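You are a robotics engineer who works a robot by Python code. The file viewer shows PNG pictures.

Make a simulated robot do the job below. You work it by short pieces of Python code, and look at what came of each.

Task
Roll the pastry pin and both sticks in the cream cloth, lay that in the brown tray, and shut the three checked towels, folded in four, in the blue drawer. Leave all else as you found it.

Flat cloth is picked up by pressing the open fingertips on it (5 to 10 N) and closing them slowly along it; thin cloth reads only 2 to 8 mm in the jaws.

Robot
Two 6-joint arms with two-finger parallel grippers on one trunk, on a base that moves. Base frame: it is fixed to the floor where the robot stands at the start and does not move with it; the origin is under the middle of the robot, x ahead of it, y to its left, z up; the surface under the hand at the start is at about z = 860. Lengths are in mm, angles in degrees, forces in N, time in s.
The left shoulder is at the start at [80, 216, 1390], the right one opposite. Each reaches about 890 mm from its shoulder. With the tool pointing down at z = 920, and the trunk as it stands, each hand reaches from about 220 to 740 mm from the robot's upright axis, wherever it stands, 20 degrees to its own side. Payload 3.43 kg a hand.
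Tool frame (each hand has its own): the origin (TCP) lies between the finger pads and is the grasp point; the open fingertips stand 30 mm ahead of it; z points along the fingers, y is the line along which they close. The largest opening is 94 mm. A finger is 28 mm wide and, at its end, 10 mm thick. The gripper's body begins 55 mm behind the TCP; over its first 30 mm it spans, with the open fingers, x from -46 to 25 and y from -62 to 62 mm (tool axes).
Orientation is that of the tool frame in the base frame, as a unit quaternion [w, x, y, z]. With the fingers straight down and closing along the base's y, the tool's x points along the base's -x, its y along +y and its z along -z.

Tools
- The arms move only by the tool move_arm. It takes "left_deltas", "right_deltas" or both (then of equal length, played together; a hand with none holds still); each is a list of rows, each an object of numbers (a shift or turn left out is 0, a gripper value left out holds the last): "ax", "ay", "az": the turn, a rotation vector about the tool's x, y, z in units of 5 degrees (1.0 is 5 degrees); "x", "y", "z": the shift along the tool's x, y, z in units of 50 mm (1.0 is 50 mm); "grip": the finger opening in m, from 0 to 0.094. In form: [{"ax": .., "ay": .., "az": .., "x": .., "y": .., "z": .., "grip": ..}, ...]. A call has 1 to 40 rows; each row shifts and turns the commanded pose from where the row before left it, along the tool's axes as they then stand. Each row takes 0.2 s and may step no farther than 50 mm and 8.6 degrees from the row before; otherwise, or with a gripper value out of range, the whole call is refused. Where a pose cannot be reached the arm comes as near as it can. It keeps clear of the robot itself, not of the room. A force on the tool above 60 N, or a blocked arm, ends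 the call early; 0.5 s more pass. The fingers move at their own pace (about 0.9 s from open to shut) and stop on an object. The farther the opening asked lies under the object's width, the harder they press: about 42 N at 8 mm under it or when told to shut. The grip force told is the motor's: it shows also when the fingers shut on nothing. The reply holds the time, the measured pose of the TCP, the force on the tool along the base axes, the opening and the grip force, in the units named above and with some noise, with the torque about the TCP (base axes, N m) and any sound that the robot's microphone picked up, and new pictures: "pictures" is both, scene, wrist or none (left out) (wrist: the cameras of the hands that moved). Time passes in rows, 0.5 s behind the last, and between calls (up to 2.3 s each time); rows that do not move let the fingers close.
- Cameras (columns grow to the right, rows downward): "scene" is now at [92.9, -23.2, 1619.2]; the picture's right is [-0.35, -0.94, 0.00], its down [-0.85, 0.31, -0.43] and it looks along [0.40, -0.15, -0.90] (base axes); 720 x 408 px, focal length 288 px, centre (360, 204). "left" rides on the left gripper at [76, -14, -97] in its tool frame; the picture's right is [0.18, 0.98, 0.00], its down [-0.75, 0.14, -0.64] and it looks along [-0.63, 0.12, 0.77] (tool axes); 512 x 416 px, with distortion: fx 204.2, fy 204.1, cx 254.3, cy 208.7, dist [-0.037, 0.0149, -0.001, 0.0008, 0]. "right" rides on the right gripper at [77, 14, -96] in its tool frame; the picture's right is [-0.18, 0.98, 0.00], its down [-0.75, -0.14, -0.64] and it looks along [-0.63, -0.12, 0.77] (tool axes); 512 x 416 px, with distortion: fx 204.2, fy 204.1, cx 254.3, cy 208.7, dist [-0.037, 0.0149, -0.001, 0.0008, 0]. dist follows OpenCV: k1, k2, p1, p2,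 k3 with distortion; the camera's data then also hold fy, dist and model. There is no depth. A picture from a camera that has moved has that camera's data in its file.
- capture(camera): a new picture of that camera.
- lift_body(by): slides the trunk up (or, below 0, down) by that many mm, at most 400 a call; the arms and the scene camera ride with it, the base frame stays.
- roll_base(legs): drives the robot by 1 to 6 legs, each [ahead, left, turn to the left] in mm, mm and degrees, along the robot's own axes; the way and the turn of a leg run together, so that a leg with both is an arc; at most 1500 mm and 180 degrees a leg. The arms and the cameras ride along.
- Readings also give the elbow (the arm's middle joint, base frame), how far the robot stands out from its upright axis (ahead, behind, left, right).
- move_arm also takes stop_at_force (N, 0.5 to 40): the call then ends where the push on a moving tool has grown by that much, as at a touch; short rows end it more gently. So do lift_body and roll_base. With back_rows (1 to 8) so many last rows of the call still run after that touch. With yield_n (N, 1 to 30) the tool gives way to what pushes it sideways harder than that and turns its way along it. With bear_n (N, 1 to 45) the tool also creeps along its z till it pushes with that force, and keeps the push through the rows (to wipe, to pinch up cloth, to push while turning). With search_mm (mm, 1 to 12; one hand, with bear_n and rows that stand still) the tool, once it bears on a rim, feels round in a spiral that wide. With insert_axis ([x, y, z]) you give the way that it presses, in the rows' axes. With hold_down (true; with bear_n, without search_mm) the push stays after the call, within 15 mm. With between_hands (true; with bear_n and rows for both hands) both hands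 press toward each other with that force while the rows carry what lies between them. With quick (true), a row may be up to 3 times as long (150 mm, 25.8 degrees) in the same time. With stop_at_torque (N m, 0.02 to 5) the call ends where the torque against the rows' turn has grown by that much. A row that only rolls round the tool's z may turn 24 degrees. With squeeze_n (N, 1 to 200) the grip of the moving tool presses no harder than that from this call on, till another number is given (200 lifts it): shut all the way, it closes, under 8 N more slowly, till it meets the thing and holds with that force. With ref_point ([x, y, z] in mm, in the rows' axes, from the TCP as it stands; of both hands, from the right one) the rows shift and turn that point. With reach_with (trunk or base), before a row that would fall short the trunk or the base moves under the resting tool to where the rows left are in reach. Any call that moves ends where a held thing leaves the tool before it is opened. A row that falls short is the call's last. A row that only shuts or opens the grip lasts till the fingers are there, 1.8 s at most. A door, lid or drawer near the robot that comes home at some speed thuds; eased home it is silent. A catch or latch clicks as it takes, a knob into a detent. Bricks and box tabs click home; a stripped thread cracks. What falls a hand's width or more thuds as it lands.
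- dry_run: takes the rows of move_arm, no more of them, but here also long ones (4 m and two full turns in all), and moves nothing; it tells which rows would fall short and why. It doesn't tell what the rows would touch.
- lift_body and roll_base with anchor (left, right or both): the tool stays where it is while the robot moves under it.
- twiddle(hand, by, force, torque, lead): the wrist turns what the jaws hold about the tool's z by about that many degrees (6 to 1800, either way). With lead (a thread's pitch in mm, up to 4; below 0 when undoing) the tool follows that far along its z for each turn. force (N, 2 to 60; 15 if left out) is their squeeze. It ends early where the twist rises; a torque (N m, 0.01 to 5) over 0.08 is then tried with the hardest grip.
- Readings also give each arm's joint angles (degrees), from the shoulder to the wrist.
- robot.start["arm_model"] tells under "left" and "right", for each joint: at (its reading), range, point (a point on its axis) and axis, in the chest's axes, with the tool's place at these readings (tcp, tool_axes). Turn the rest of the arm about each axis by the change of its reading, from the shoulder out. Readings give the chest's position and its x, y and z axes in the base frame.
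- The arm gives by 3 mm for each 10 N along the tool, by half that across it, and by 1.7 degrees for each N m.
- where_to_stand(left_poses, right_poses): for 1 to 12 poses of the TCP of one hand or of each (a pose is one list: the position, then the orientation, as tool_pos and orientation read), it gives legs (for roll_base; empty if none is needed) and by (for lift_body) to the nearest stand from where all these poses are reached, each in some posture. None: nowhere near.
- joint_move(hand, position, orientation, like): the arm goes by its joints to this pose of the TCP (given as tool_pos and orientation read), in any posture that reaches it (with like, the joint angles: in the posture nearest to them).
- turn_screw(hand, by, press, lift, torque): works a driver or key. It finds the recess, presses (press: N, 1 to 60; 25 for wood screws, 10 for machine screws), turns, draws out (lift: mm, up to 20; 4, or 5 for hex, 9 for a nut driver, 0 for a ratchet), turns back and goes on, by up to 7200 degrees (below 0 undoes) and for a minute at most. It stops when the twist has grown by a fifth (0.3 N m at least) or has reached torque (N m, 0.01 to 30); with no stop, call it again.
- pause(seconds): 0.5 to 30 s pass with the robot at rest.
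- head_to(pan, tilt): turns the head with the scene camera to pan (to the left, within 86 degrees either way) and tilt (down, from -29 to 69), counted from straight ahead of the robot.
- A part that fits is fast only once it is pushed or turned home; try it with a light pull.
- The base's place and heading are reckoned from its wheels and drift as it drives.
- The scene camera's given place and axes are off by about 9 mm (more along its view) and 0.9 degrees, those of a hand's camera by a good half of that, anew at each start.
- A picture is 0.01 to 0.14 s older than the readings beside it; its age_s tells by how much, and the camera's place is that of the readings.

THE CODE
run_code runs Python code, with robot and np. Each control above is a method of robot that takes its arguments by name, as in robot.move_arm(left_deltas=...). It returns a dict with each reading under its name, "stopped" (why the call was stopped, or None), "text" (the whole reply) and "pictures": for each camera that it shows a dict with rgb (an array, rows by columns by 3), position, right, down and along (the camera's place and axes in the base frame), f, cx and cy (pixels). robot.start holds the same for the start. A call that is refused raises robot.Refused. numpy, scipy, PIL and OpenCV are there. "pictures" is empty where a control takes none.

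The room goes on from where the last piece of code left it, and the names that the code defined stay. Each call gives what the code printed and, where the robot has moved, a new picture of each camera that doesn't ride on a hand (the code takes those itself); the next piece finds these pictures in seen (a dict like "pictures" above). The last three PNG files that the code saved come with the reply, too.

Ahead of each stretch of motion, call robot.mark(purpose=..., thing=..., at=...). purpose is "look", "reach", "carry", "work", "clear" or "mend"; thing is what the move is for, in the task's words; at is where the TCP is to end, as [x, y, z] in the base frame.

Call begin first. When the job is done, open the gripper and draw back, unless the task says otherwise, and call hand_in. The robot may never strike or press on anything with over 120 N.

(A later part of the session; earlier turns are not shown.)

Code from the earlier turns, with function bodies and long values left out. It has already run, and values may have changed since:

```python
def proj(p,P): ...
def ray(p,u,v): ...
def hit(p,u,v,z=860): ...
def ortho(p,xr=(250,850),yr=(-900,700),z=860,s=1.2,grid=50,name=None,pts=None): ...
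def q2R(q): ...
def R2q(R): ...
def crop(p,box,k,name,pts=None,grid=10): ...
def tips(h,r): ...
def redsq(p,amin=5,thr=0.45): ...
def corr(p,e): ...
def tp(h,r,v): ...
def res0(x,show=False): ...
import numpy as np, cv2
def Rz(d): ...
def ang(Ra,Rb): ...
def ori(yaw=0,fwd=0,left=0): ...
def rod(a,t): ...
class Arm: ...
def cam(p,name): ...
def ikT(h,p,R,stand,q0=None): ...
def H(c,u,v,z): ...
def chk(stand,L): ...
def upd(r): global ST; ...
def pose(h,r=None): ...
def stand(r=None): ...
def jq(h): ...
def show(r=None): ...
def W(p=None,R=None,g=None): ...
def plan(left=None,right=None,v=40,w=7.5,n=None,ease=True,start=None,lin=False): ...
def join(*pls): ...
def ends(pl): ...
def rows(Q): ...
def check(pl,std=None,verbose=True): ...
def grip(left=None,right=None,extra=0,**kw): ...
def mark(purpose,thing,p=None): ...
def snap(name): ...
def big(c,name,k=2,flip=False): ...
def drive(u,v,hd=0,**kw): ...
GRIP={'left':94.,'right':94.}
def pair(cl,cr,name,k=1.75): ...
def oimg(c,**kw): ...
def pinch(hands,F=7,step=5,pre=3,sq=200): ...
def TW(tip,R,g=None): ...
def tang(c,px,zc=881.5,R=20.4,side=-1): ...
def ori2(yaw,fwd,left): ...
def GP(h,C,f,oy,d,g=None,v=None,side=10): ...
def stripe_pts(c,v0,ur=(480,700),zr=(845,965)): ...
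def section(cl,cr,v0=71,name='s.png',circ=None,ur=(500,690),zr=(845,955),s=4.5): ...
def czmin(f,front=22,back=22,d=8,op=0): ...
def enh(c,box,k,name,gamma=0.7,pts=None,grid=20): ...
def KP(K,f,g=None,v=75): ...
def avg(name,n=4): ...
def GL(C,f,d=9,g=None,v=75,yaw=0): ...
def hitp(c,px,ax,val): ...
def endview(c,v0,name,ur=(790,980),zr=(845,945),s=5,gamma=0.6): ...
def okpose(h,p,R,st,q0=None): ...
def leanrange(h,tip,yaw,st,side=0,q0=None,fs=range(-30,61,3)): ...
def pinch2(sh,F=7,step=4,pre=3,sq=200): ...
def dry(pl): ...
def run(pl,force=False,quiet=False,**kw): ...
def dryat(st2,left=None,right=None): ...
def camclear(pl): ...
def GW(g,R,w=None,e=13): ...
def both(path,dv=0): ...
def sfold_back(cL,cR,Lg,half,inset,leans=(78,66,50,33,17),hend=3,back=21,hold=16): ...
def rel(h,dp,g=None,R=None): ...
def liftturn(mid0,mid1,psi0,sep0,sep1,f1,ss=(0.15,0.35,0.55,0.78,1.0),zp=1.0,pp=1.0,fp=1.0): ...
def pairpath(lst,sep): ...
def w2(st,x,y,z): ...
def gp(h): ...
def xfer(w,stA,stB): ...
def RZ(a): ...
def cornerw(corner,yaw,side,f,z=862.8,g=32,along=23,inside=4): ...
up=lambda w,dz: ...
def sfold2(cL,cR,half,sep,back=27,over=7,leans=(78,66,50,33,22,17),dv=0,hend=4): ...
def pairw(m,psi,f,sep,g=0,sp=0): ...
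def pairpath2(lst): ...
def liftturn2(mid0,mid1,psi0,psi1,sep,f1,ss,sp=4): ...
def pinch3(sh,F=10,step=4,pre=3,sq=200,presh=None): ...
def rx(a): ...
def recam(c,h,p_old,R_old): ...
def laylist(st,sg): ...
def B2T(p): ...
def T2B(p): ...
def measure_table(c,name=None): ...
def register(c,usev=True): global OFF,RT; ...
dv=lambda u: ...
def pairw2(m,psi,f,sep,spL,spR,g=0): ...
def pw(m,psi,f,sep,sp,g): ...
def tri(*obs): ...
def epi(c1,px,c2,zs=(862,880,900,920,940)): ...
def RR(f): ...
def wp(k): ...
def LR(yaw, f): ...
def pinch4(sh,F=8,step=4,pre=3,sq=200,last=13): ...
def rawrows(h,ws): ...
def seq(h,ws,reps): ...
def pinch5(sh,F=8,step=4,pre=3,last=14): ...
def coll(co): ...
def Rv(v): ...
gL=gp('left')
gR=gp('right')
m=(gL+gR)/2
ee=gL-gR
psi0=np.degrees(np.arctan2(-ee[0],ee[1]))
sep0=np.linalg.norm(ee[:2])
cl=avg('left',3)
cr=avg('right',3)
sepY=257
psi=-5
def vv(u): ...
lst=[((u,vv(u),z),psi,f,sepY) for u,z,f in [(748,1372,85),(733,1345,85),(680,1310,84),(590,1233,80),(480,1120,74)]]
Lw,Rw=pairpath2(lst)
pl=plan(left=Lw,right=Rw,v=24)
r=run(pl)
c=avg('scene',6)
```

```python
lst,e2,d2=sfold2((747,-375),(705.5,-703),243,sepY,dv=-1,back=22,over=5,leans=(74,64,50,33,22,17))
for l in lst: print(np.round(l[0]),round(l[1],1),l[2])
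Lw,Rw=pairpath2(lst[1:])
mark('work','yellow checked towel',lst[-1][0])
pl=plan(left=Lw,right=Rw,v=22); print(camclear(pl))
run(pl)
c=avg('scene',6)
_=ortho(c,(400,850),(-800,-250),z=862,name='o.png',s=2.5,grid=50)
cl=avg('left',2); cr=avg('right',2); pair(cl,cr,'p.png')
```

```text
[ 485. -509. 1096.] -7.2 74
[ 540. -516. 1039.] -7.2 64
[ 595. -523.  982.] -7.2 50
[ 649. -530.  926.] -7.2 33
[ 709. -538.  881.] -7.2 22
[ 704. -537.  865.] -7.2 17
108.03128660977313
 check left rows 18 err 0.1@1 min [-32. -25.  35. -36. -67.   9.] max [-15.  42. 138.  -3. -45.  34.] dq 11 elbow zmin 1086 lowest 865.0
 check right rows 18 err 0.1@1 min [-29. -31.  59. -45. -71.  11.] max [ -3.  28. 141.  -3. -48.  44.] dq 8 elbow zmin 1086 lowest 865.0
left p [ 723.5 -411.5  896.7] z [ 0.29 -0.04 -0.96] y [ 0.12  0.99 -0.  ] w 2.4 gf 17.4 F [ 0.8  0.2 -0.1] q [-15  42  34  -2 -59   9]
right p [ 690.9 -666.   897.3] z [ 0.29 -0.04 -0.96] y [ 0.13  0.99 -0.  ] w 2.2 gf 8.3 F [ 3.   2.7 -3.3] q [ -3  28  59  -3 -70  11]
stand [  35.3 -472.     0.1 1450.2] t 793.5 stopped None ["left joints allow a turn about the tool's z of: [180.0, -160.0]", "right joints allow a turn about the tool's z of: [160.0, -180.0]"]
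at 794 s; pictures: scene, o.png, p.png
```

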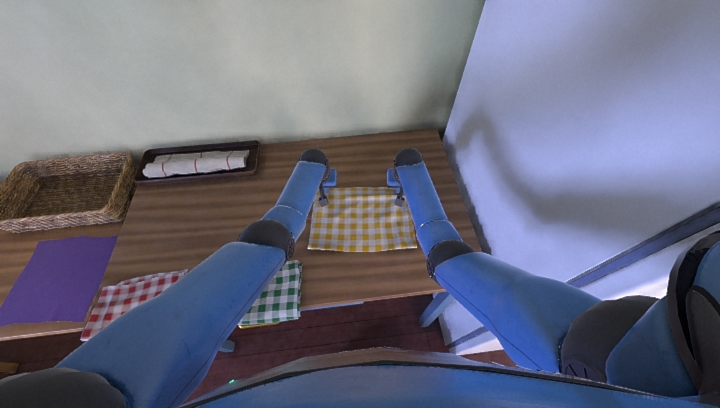

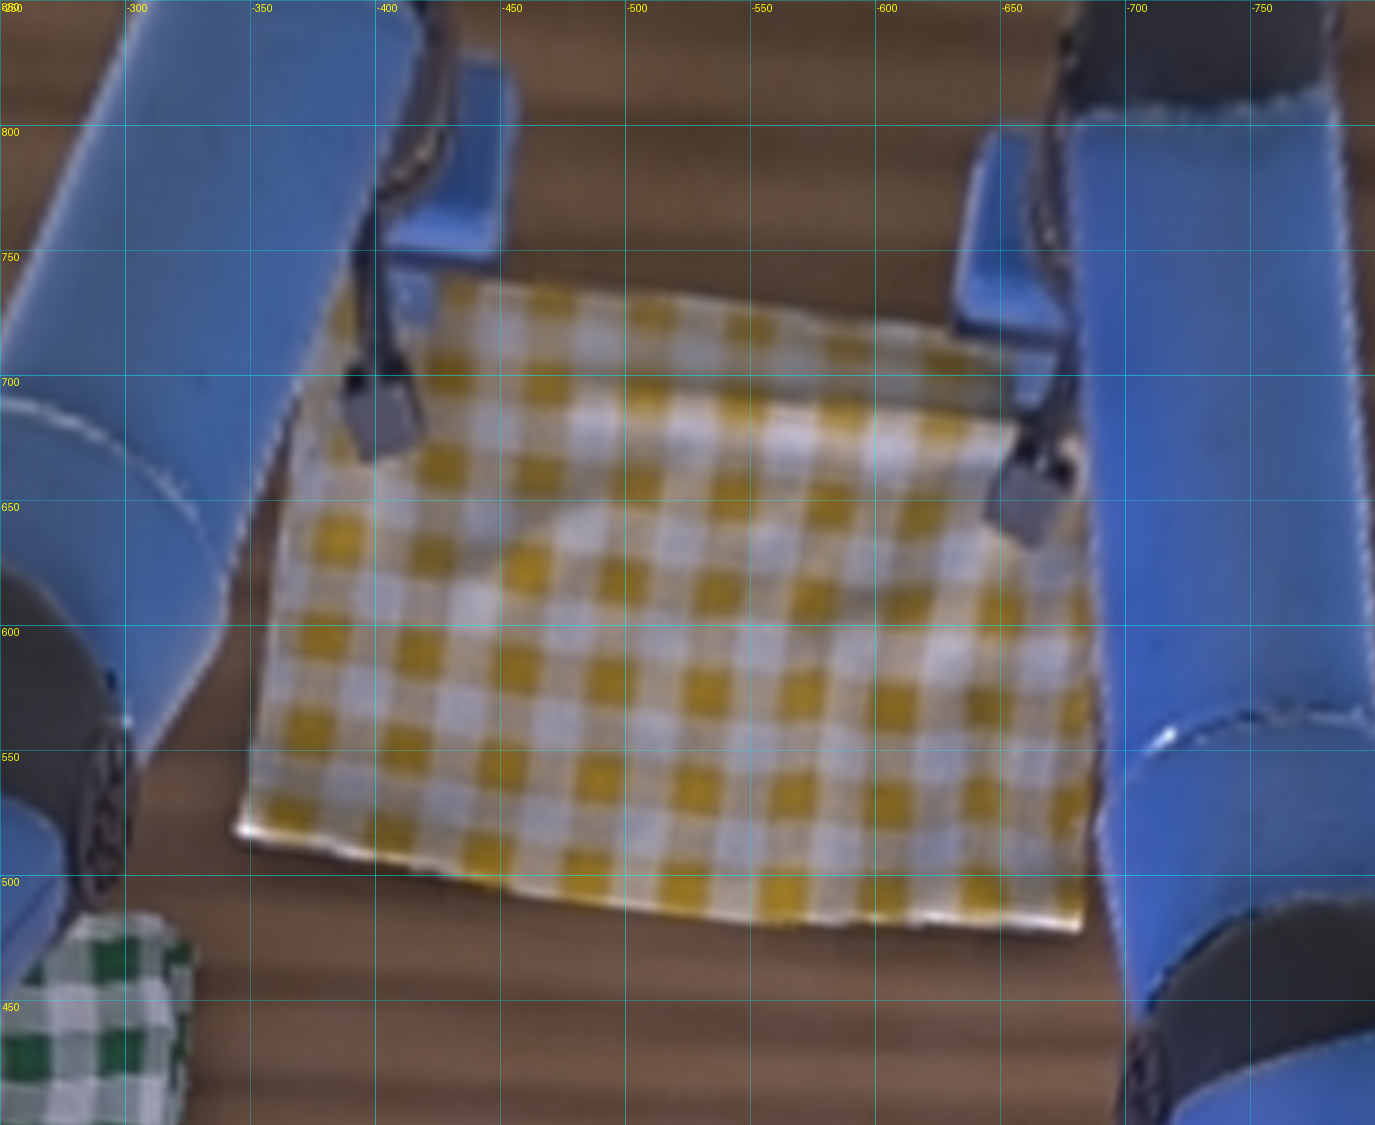

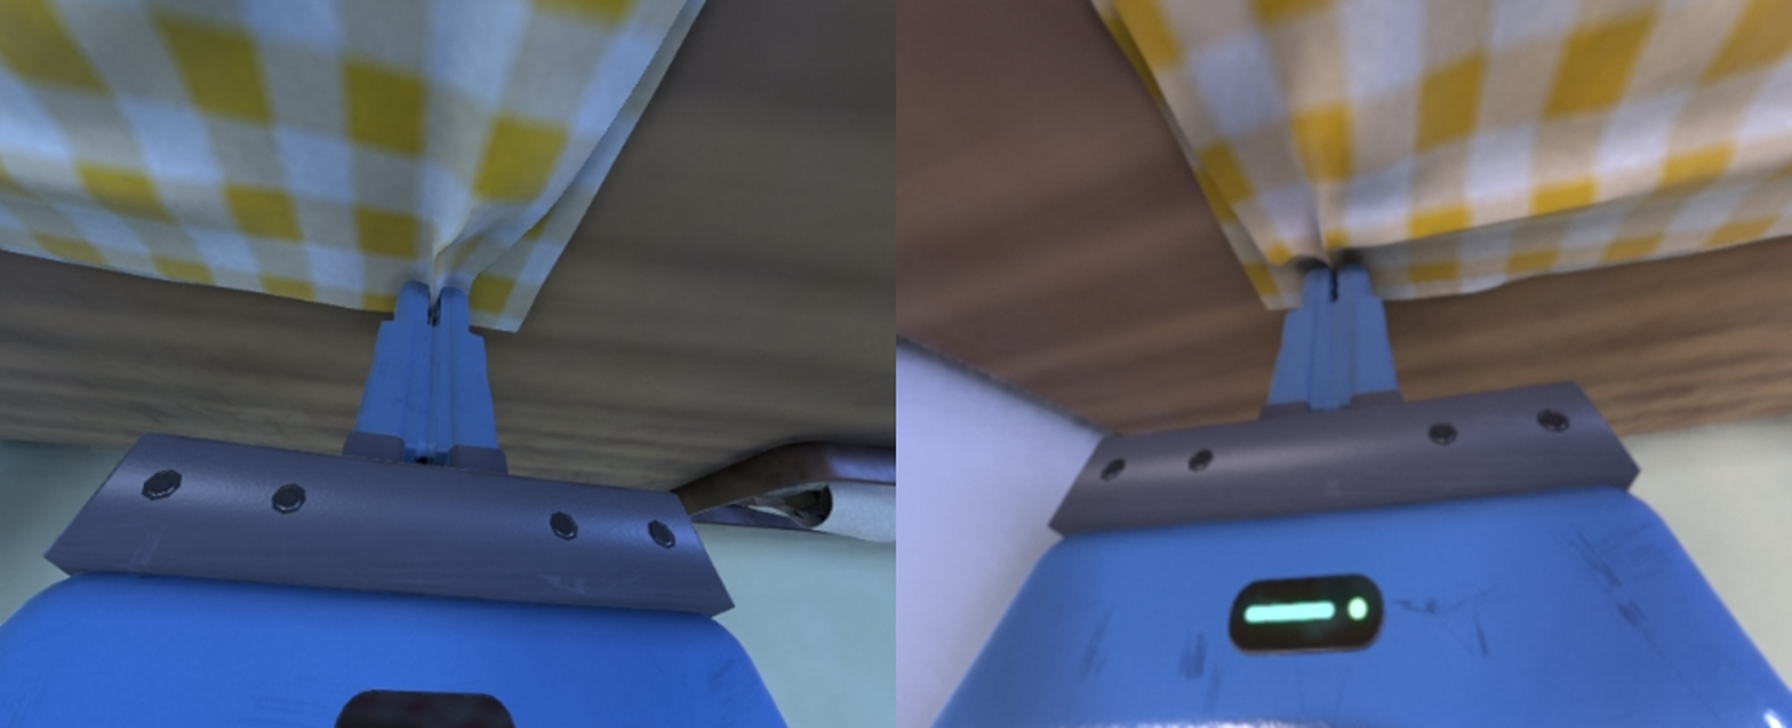

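```python
mark('clear','yellow checked towel',(710,-540,950))
e3=np.array([e2[0],e2[1],0]); d3=np.array([d2[0],d2[1],0])
L=[rel('left',2*d3+[0,0,-2],0),rel('left',13*e3+2*d3+[0,0,-2],36),rel('left',13*e3+2*d3+[0,0,0],36),rel('left',15*e3+[-8,0,55],40)]
Rw=[rel('right',5*d3+[0,0,-2],0),rel('right',-13*e3+5*d3+[0,0,-2],36),rel('right',-13*e3+5*d3+[0,0,0],36),rel('right',-15*e3+[-8,0,55],40)]
run({'left':seq('left',L,[1,3,2,3]),'right':seq('right',Rw,[1,3,2,3])})
c=avg('scene',6)
_=ortho(c,(400,850),(-800,-250),z=862,name='o.png',s=2.5,grid=50)
cl=avg('left',2); cr=avg('right',2); pair(cl,cr,'p.png')
```

```text
check left rows 9 err 0.1@7 min [-15.  36.  31.  -3. -75.   7.] max [-14.  43.  56.  -2. -58.   9.] dq 9 elbow zmin 1177 lowest 862.1
 check right rows 9 err 0.2@1 min [ -3.  25.  57.  -3. -82.   9.] max [ -2.  29.  73.  -3. -69.  11.] dq 6 elbow zmin 1138 lowest 862.8
left p [ 717.3 -396.7  951.6] z [ 0.29 -0.04 -0.96] y [ 0.12  0.99 -0.  ] w 38.4 gf 0.0 F [ 1.  -0.1 -3.8] q [-14  35  56  -2 -75   7]
right p [ 681.  -680.3  952.5] z [ 0.29 -0.04 -0.96] y [ 0.13  0.99 -0.  ] w 40.1 gf 0.1 F [ 1.   1.2 -3.2] q [ -2  25  74  -3 -82   9]
stand [  35.7 -472.1    0.1 1450.2] t 796.2 stopped None ["left joints allow a turn about the tool's z of: [180.0, -160.0]", "right joints allow a turn about the tool's z of: [160.0, -180.0]"]
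at 796 s; pictures: scene, o.png, p.png
```

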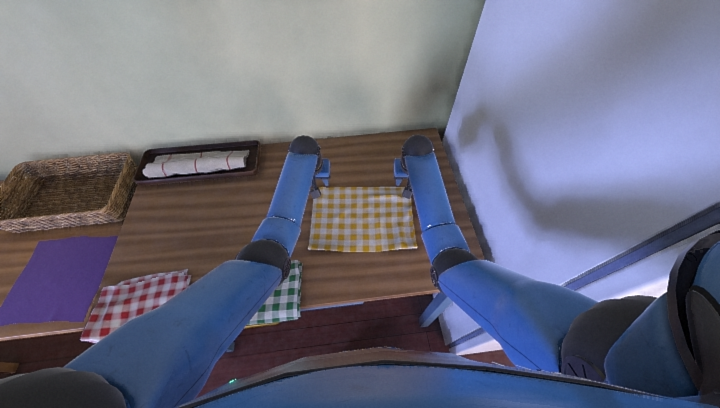

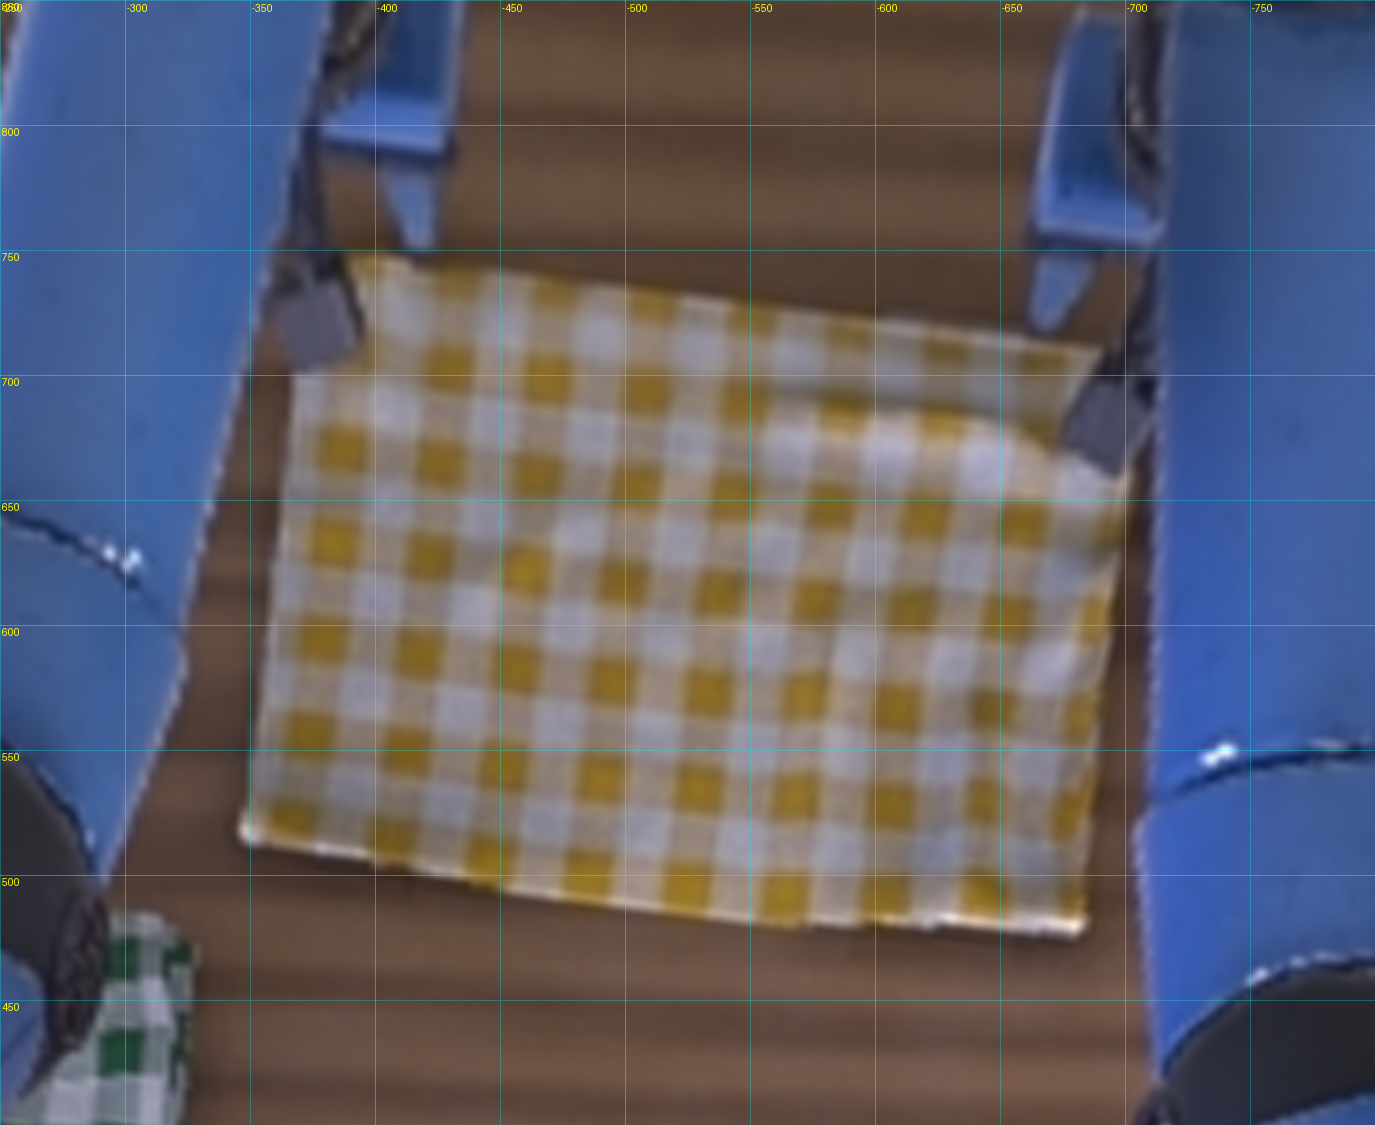

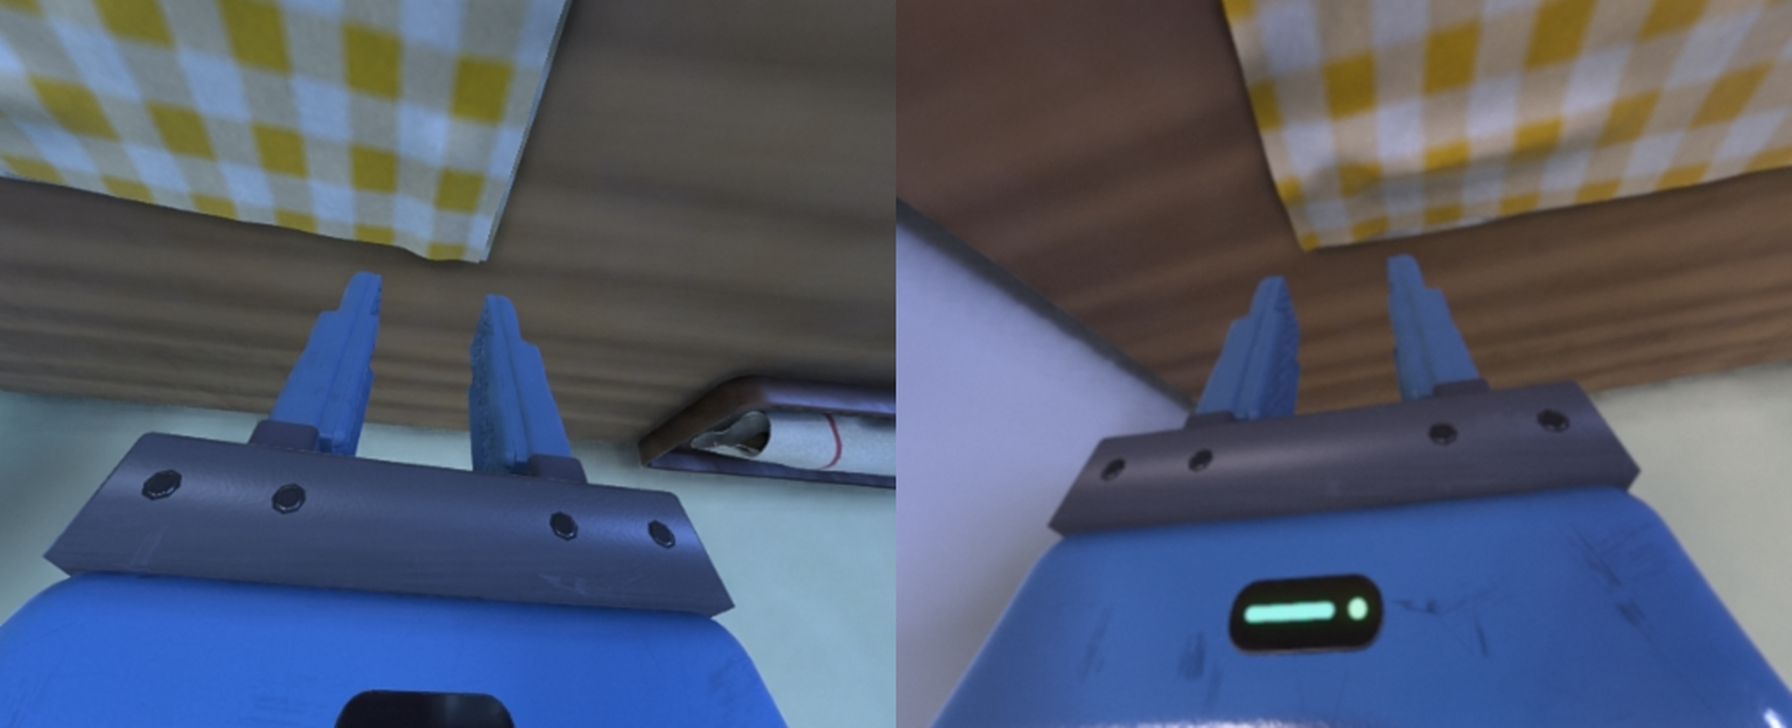

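```python
C=np.array([513,-346.]); Fc=np.array([749,-375.])
e=(C-Fc)/np.linalg.norm(C-Fc); d=np.array([e[1],-e[0]]); yaw2=np.degrees(np.arctan2(d[1],d[0])); print(e,d,yaw2)
R2=RZ(yaw2)@ori(0,0)
pLt=C-36*e-14*d
stA=stand(); stB=(130,-472,0,stA[3])
wLh=TW((pLt[0],pLt[1],930),R2,45); wRh=TW((690,-550,945),R2,47)
mark('reach','yellow checked towel',(pLt[0],pLt[1],893))
run(plan(left=[xfer(wLh,stA,stB)],right=[xfer(wRh,stA,stB)],v=35,w=8.2),quiet=True)
drive(130,-472,0)
cl=avg('left',4); big(cl,'l.png',2)
_=ortho(cl,(460,680),(-490,-290),z=863,name='o.png',s=5,grid=20)
```

```text
[-0.99253453  0.12196399] [0.12196399 0.99253453] 82.99453648648777
left p [ 543.1 -363.3  961.6] z [-0. -0. -1.] y [-0.99  0.13 -0.  ] w 44.4 gf 0.1 F [-0.  -0.2  0.2] q [ -18    1  110    0 -111  100]
right p [ 686.5 -549.7  976.3] z [-0. -0. -1.] y [-0.99  0.12  0.  ] w 47.0 gf 0.0 F [ 2.8  0.6 -1.6] q [ -16   25   80    0 -105  -67]
stand [ 125.1 -472.     0.  1450.2] t 800.9 stopped None []
at 801 s; pictures: scene, l.png, o.png
```

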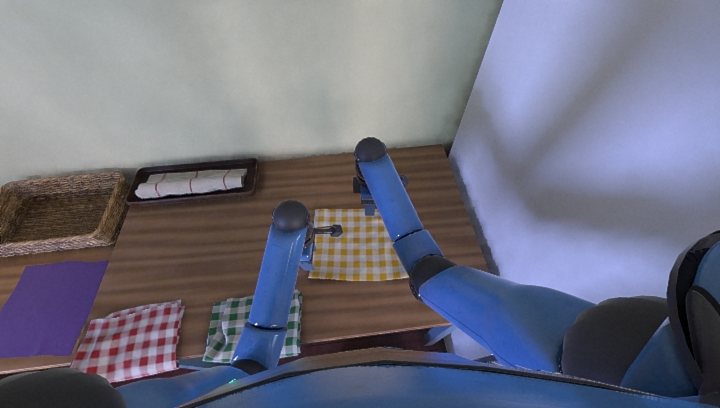

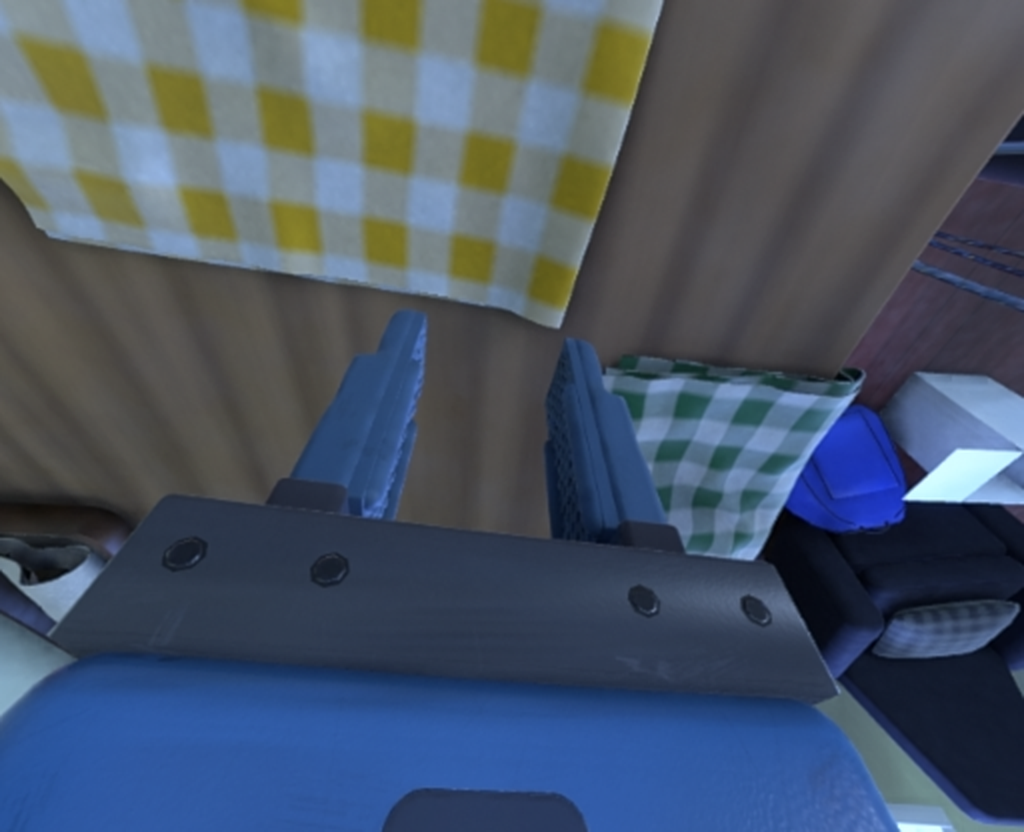

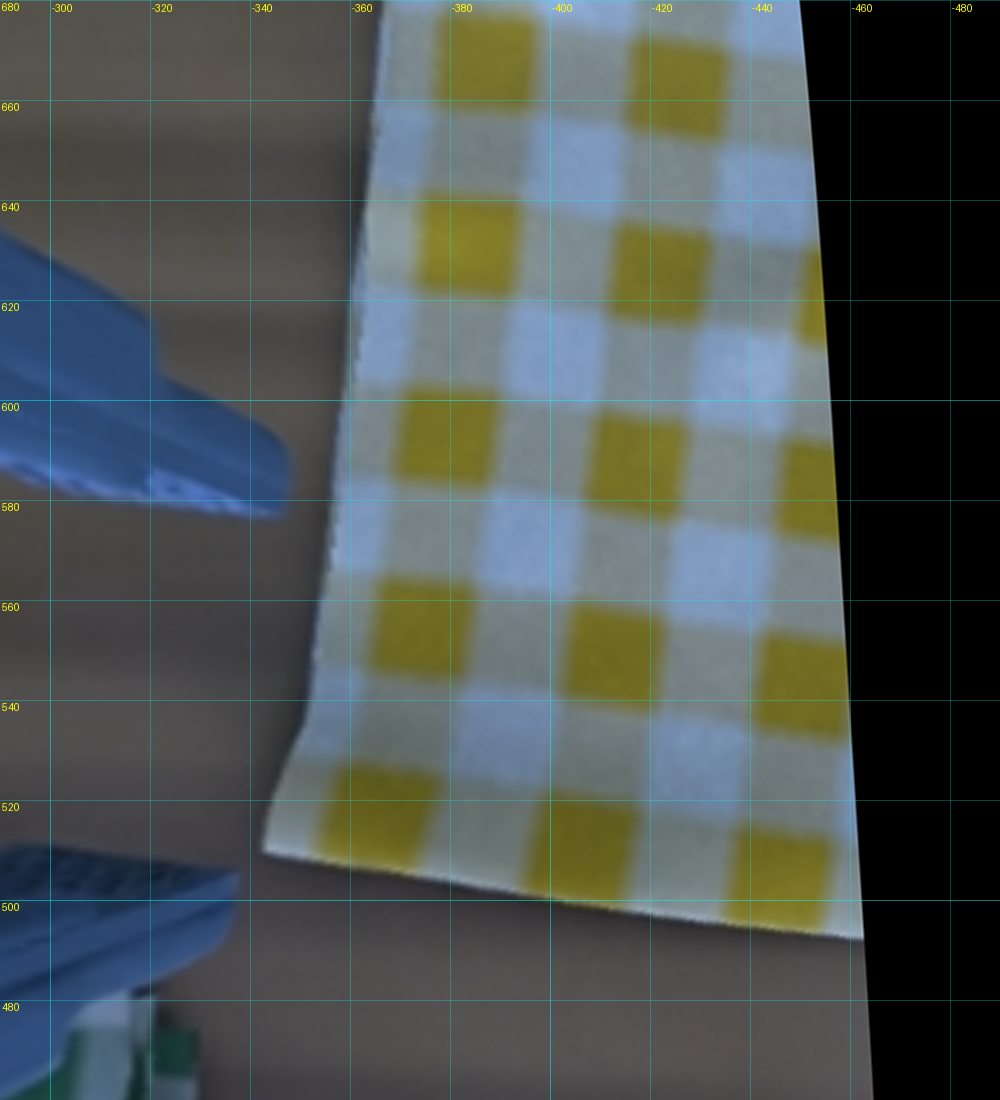

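```python
wL=TW((546,-366.5,864),R2,45)
run(plan(left=[up(wL,22),wL],v=22),quiet=True)
pinch5({'left':(0,0,0)},F=10)
cl=avg('left',3); big(cl,'l.png',2)
```

```text
left p [ 547.  -366.8  892.3] z [ 0.  0. -1.] y [-0.99  0.12 -0.  ] w 5.0 gf 3.8 F [-2.3  1.1  9.7] q [-18   0  98   0 -98 101]
right p [ 688.3 -549.7  975.6] z [-0. -0. -1.] y [-0.99  0.12  0.  ] w 47.0 gf 0.1 F [ 1.3  0.5 -2.3] q [ -16   25   80    0 -105  -67]
stand [ 127.3 -472.1    0.  1450.2] t 812.3 stopped None ["left joints allow a turn about the tool's z of: [270.0, -70.0]"]
at 812 s; pictures: scene, l.png
```

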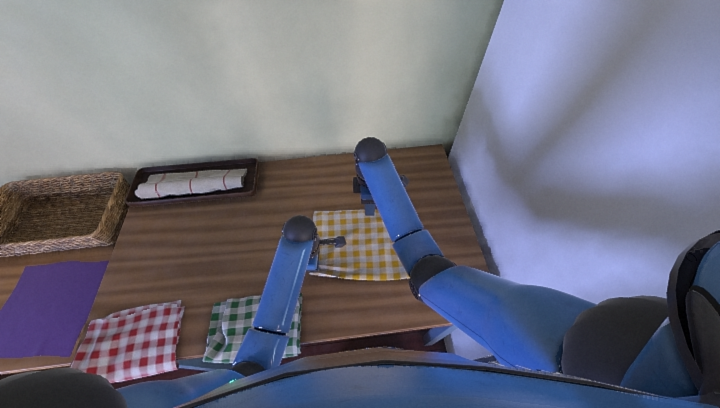

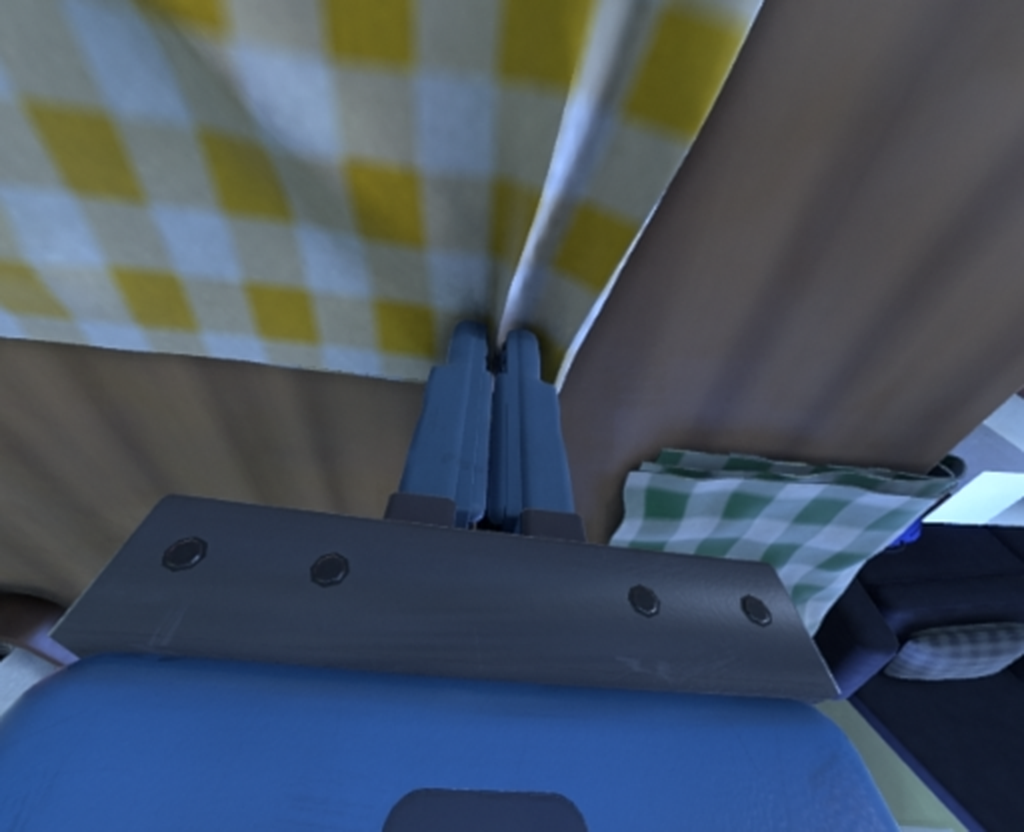

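```python
p,R=pose('left')[:2]; tipL=p+30*R[:,2]; print(tipL)
wLs=TW(tipL+[0,0,5.5],R@rx(15),0)
Fc2=Fc+18*e
pRt=Fc2+40*e-14*d; print(pRt)
mark('reach','yellow checked towel',(pRt[0],pRt[1],893))
wRh=TW((pRt[0]+2,pRt[1],925),R2,47)
pl=plan(left=[wLs,wLs],right=[TW((700,-480,940),R2,47),wRh],v=25)
run(pl)
cr=avg('right',4); big(cr,'r.png',2)
_=ortho(cr,(560,780),(-500,-300),z=863,name='o.png',s=5,grid=20)
```

```text
[ 547.09262426 -366.71965683  862.30006002]
[ 689.72550165 -381.82157204]
 check left rows 9 err 0.1@4 min [-20.  -9.  98.  -3. -98. 101.] max [-18.   0. 107.  -0. -83. 103.] dq 5 elbow zmin 1086 lowest 862.3
 check right rows 9 err 0.2@1 min [ -32.   25.   53.    0. -105.  -67.] max [-16.  39.  80.   0. -91. -51.] dq 4 elbow zmin 1137 lowest 925.0
left p [ 539.3 -365.9  894.4] z [ 0.25 -0.03 -0.97] y [-0.96  0.12 -0.26] w 2.4 gf 42.0 F [ 2.7 -0.4  1.8] q [-20  -9 107  -4 -83 103]
right p [ 691.1 -381.6  954.3] z [-0.01 -0.   -1.  ] y [-0.99  0.12  0.01] w 47.0 gf 0.1 F [ 1.2  1.4 -1.1] q [-32  38  53   0 -92 -51]
stand [ 128.1 -472.     0.  1450.2] t 815.2 stopped None ["left joints allow a turn about the tool's z of: [270.0, -70.0]", "right joints allow a turn about the tool's z of: [220.0, -120.0]"]
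at 815 s; pictures: scene, r.png, o.png
```

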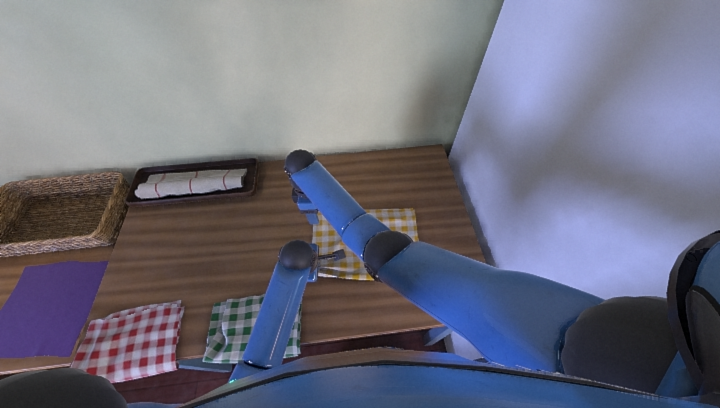

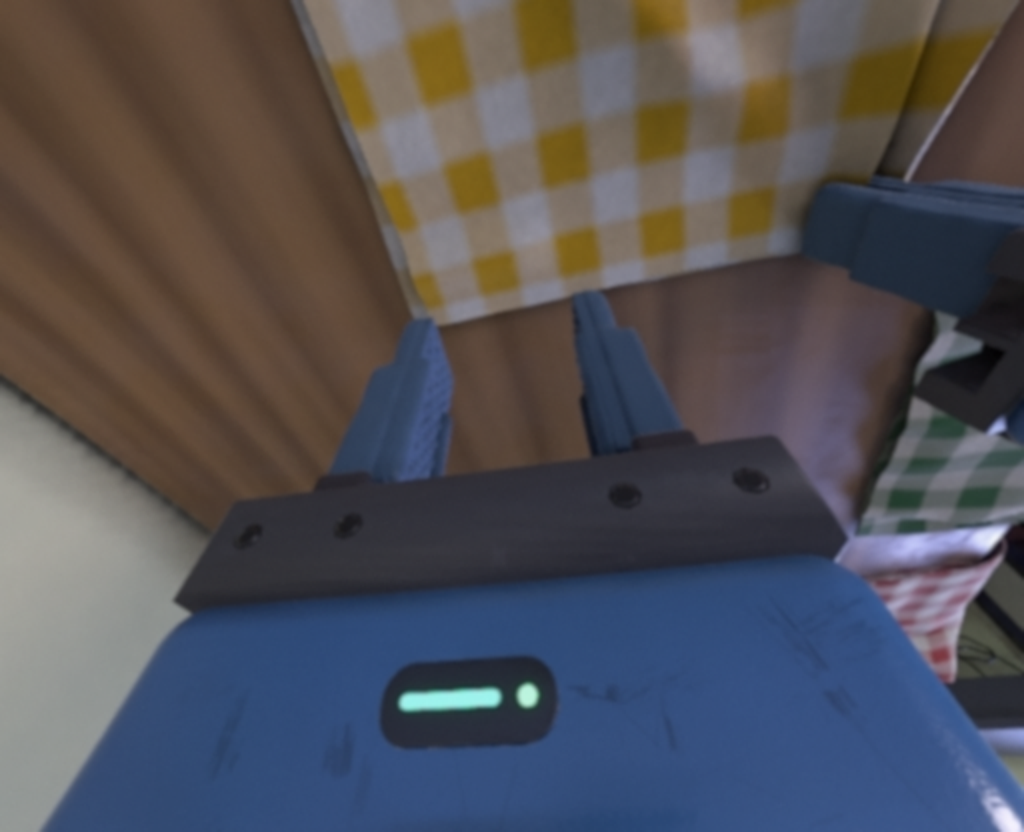

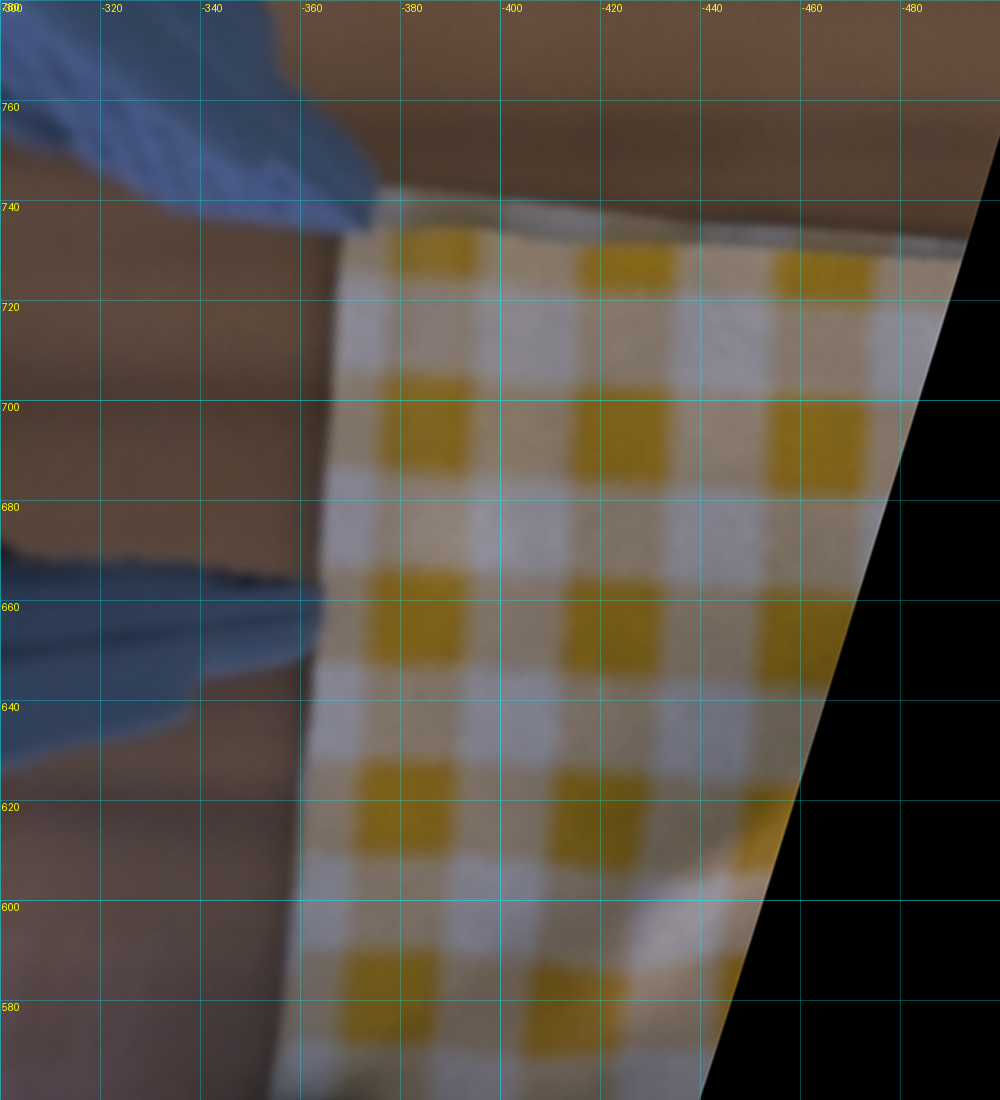

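```python
def spread(h,g1,sh=(0,0,0),F=4,n=6):
    R=pose(h)[1]; dd=R.T@np.array(sh,float)
    rws=[{'x':0.0}]*1+[{'grip':float(g)/1000,'x':float(dd[0]/n/50),'y':float(dd[1]/n/50)} for g in np.linspace(max(GRIP[h],4),g1,n+1)[1:]]+[{'x':0.0}]
    r=upd(robot.move_arm(**{h+'_deltas':rws},bear_n=F)); GRIP[h]=g1; show()
mark('mend','yellow checked towel',(547,-366.5,893))
wLv=TW((547,-366.7,864),R2,0)
run(plan(left=[wLs,wLv],right=[TW((697,-450,935),R2,47),TW((700,-520,940),R2,47)],v=28),quiet=True)
spread('left',46)
cl=avg('left',3); cr=avg('right',3); pair(cl,cr,'p.png')
```

```text
left p [ 546.8 -366.5  892.4] z [ 0.  0. -1.] y [-0.99  0.12 -0.  ] w 46.1 gf 0.1 F [-2.5  0.5  3.9] q [-18   0  98   0 -98 101]
right p [ 699.1 -519.9  970.3] z [ 0.01 -0.   -1.  ] y [-0.99  0.12 -0.01] w 47.0 gf 0.0 F [ 1.8  2.3 -2.9] q [ -19   27   74    0 -102  -64]
stand [ 127.7 -472.     0.  1450.2] t 819.6 stopped None ["left joints allow a turn about the tool's z of: [270.0, -70.0]"]
at 820 s; pictures: scene, p.png
```

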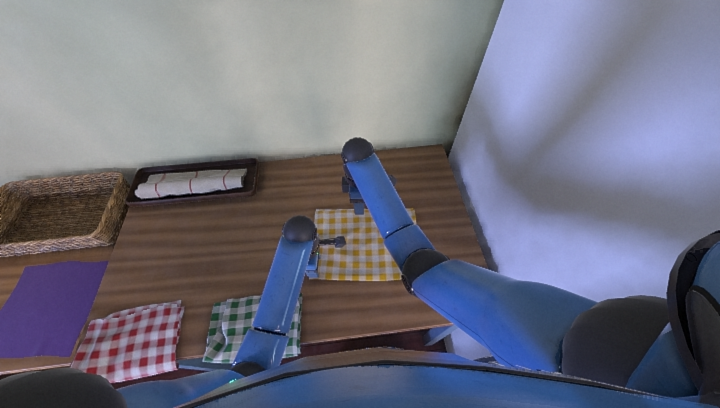

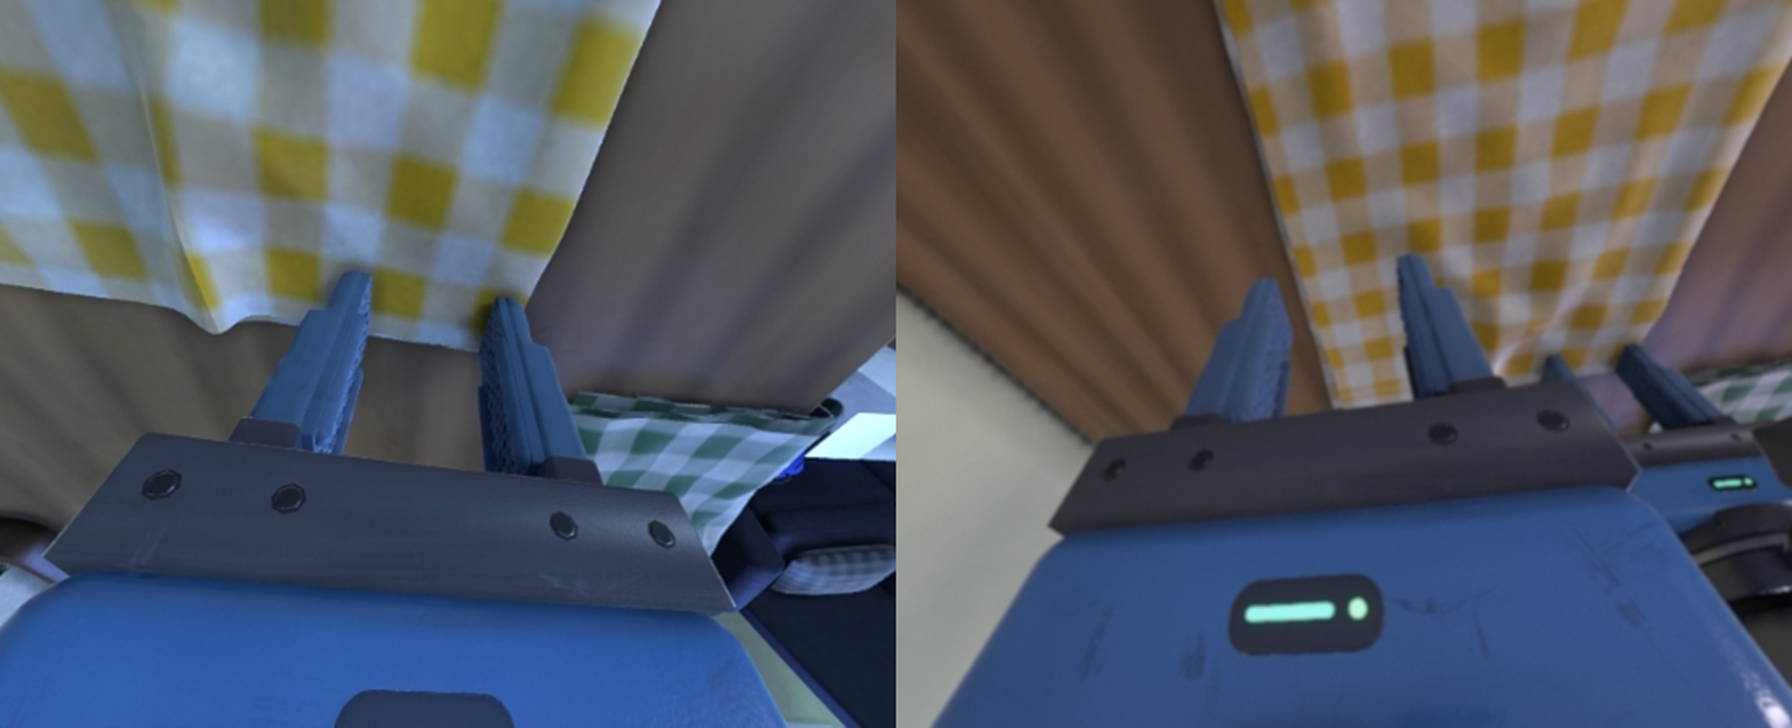

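```python
def pinch6(sh,F=8,step=4,pre=3,last=14,sq=40):
    a={}
    n=max(int(np.ceil((GRIP[h]-last)/step)) for h in sh)
    for h,s in sh.items():
        R=pose(h)[1]; d=R.T@np.array(s,float); g0=GRIP[h]
        gs=np.linspace(g0,last,n+1); rws=[{'x':0.0}]*pre
        for i in range(n):
            k=(gs[i]-gs[i+1])/(g0-last)*0.85
            rws.append({'grip':float(gs[i+1])/1000,'x':float(d[0]*k/50),'y':float(d[1]*k/50)})
        a[h+'_deltas']=rws; GRIP[h]=last
    r=upd(robot.move_arm(**a,bear_n=F,squeeze_n=200)); show()
    r=upd(robot.move_arm(**{h+'_deltas':[{'grip':0.0},{'x':0.0},{'x':0.0}] for h in sh},squeeze_n=sq))
    for h in sh: GRIP[h]=0
    show(); return r
pinch6({'left':(0,0,0)},F=10)
cl=avg('left',3); cr=avg('right',3); pair(cl,cr,'p.png')
```

```text
left p [ 546.9 -366.7  892.3] z [ 0.01 -0.   -1.  ] y [-0.99  0.12 -0.01] w 13.9 gf 3.6 F [-1.  -0.9 10.7] q [-18   0  98   0 -98 101]
right p [ 699.  -520.5  970.7] z [ 0.  0. -1.] y [-0.99  0.12 -0.  ] w 47.0 gf 0.1 F [ 1.8  1.7 -3.1] q [ -19   28   74    0 -102  -64]
stand [ 127.  -472.5    0.  1450.2] t 823.8 stopped None ["left joints allow a turn about the tool's z of: [270.0, -70.0]"]
left p [ 548.1 -366.9  892.3] z [ 0. -0. -1.] y [-0.99  0.13 -0.  ] w 5.8 gf 8.9 F [ 0.  -1.3 11.4] q [-18   0  98   0 -98 101]
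right p [ 699.  -520.3  970.7] z [ 0.01 -0.   -1.  ] y [-0.99  0.12 -0.01] w 47.0 gf 0.1 F [ 1.8  1.6 -3.1] q [ -19   28   74    0 -102  -64]
stand [ 127.1 -472.4    0.  1450.2] t 829.4 stopped None ["left joints allow a turn about the tool's z of: [270.0, -70.0]"]
at 829 s; pictures: scene, p.png
```

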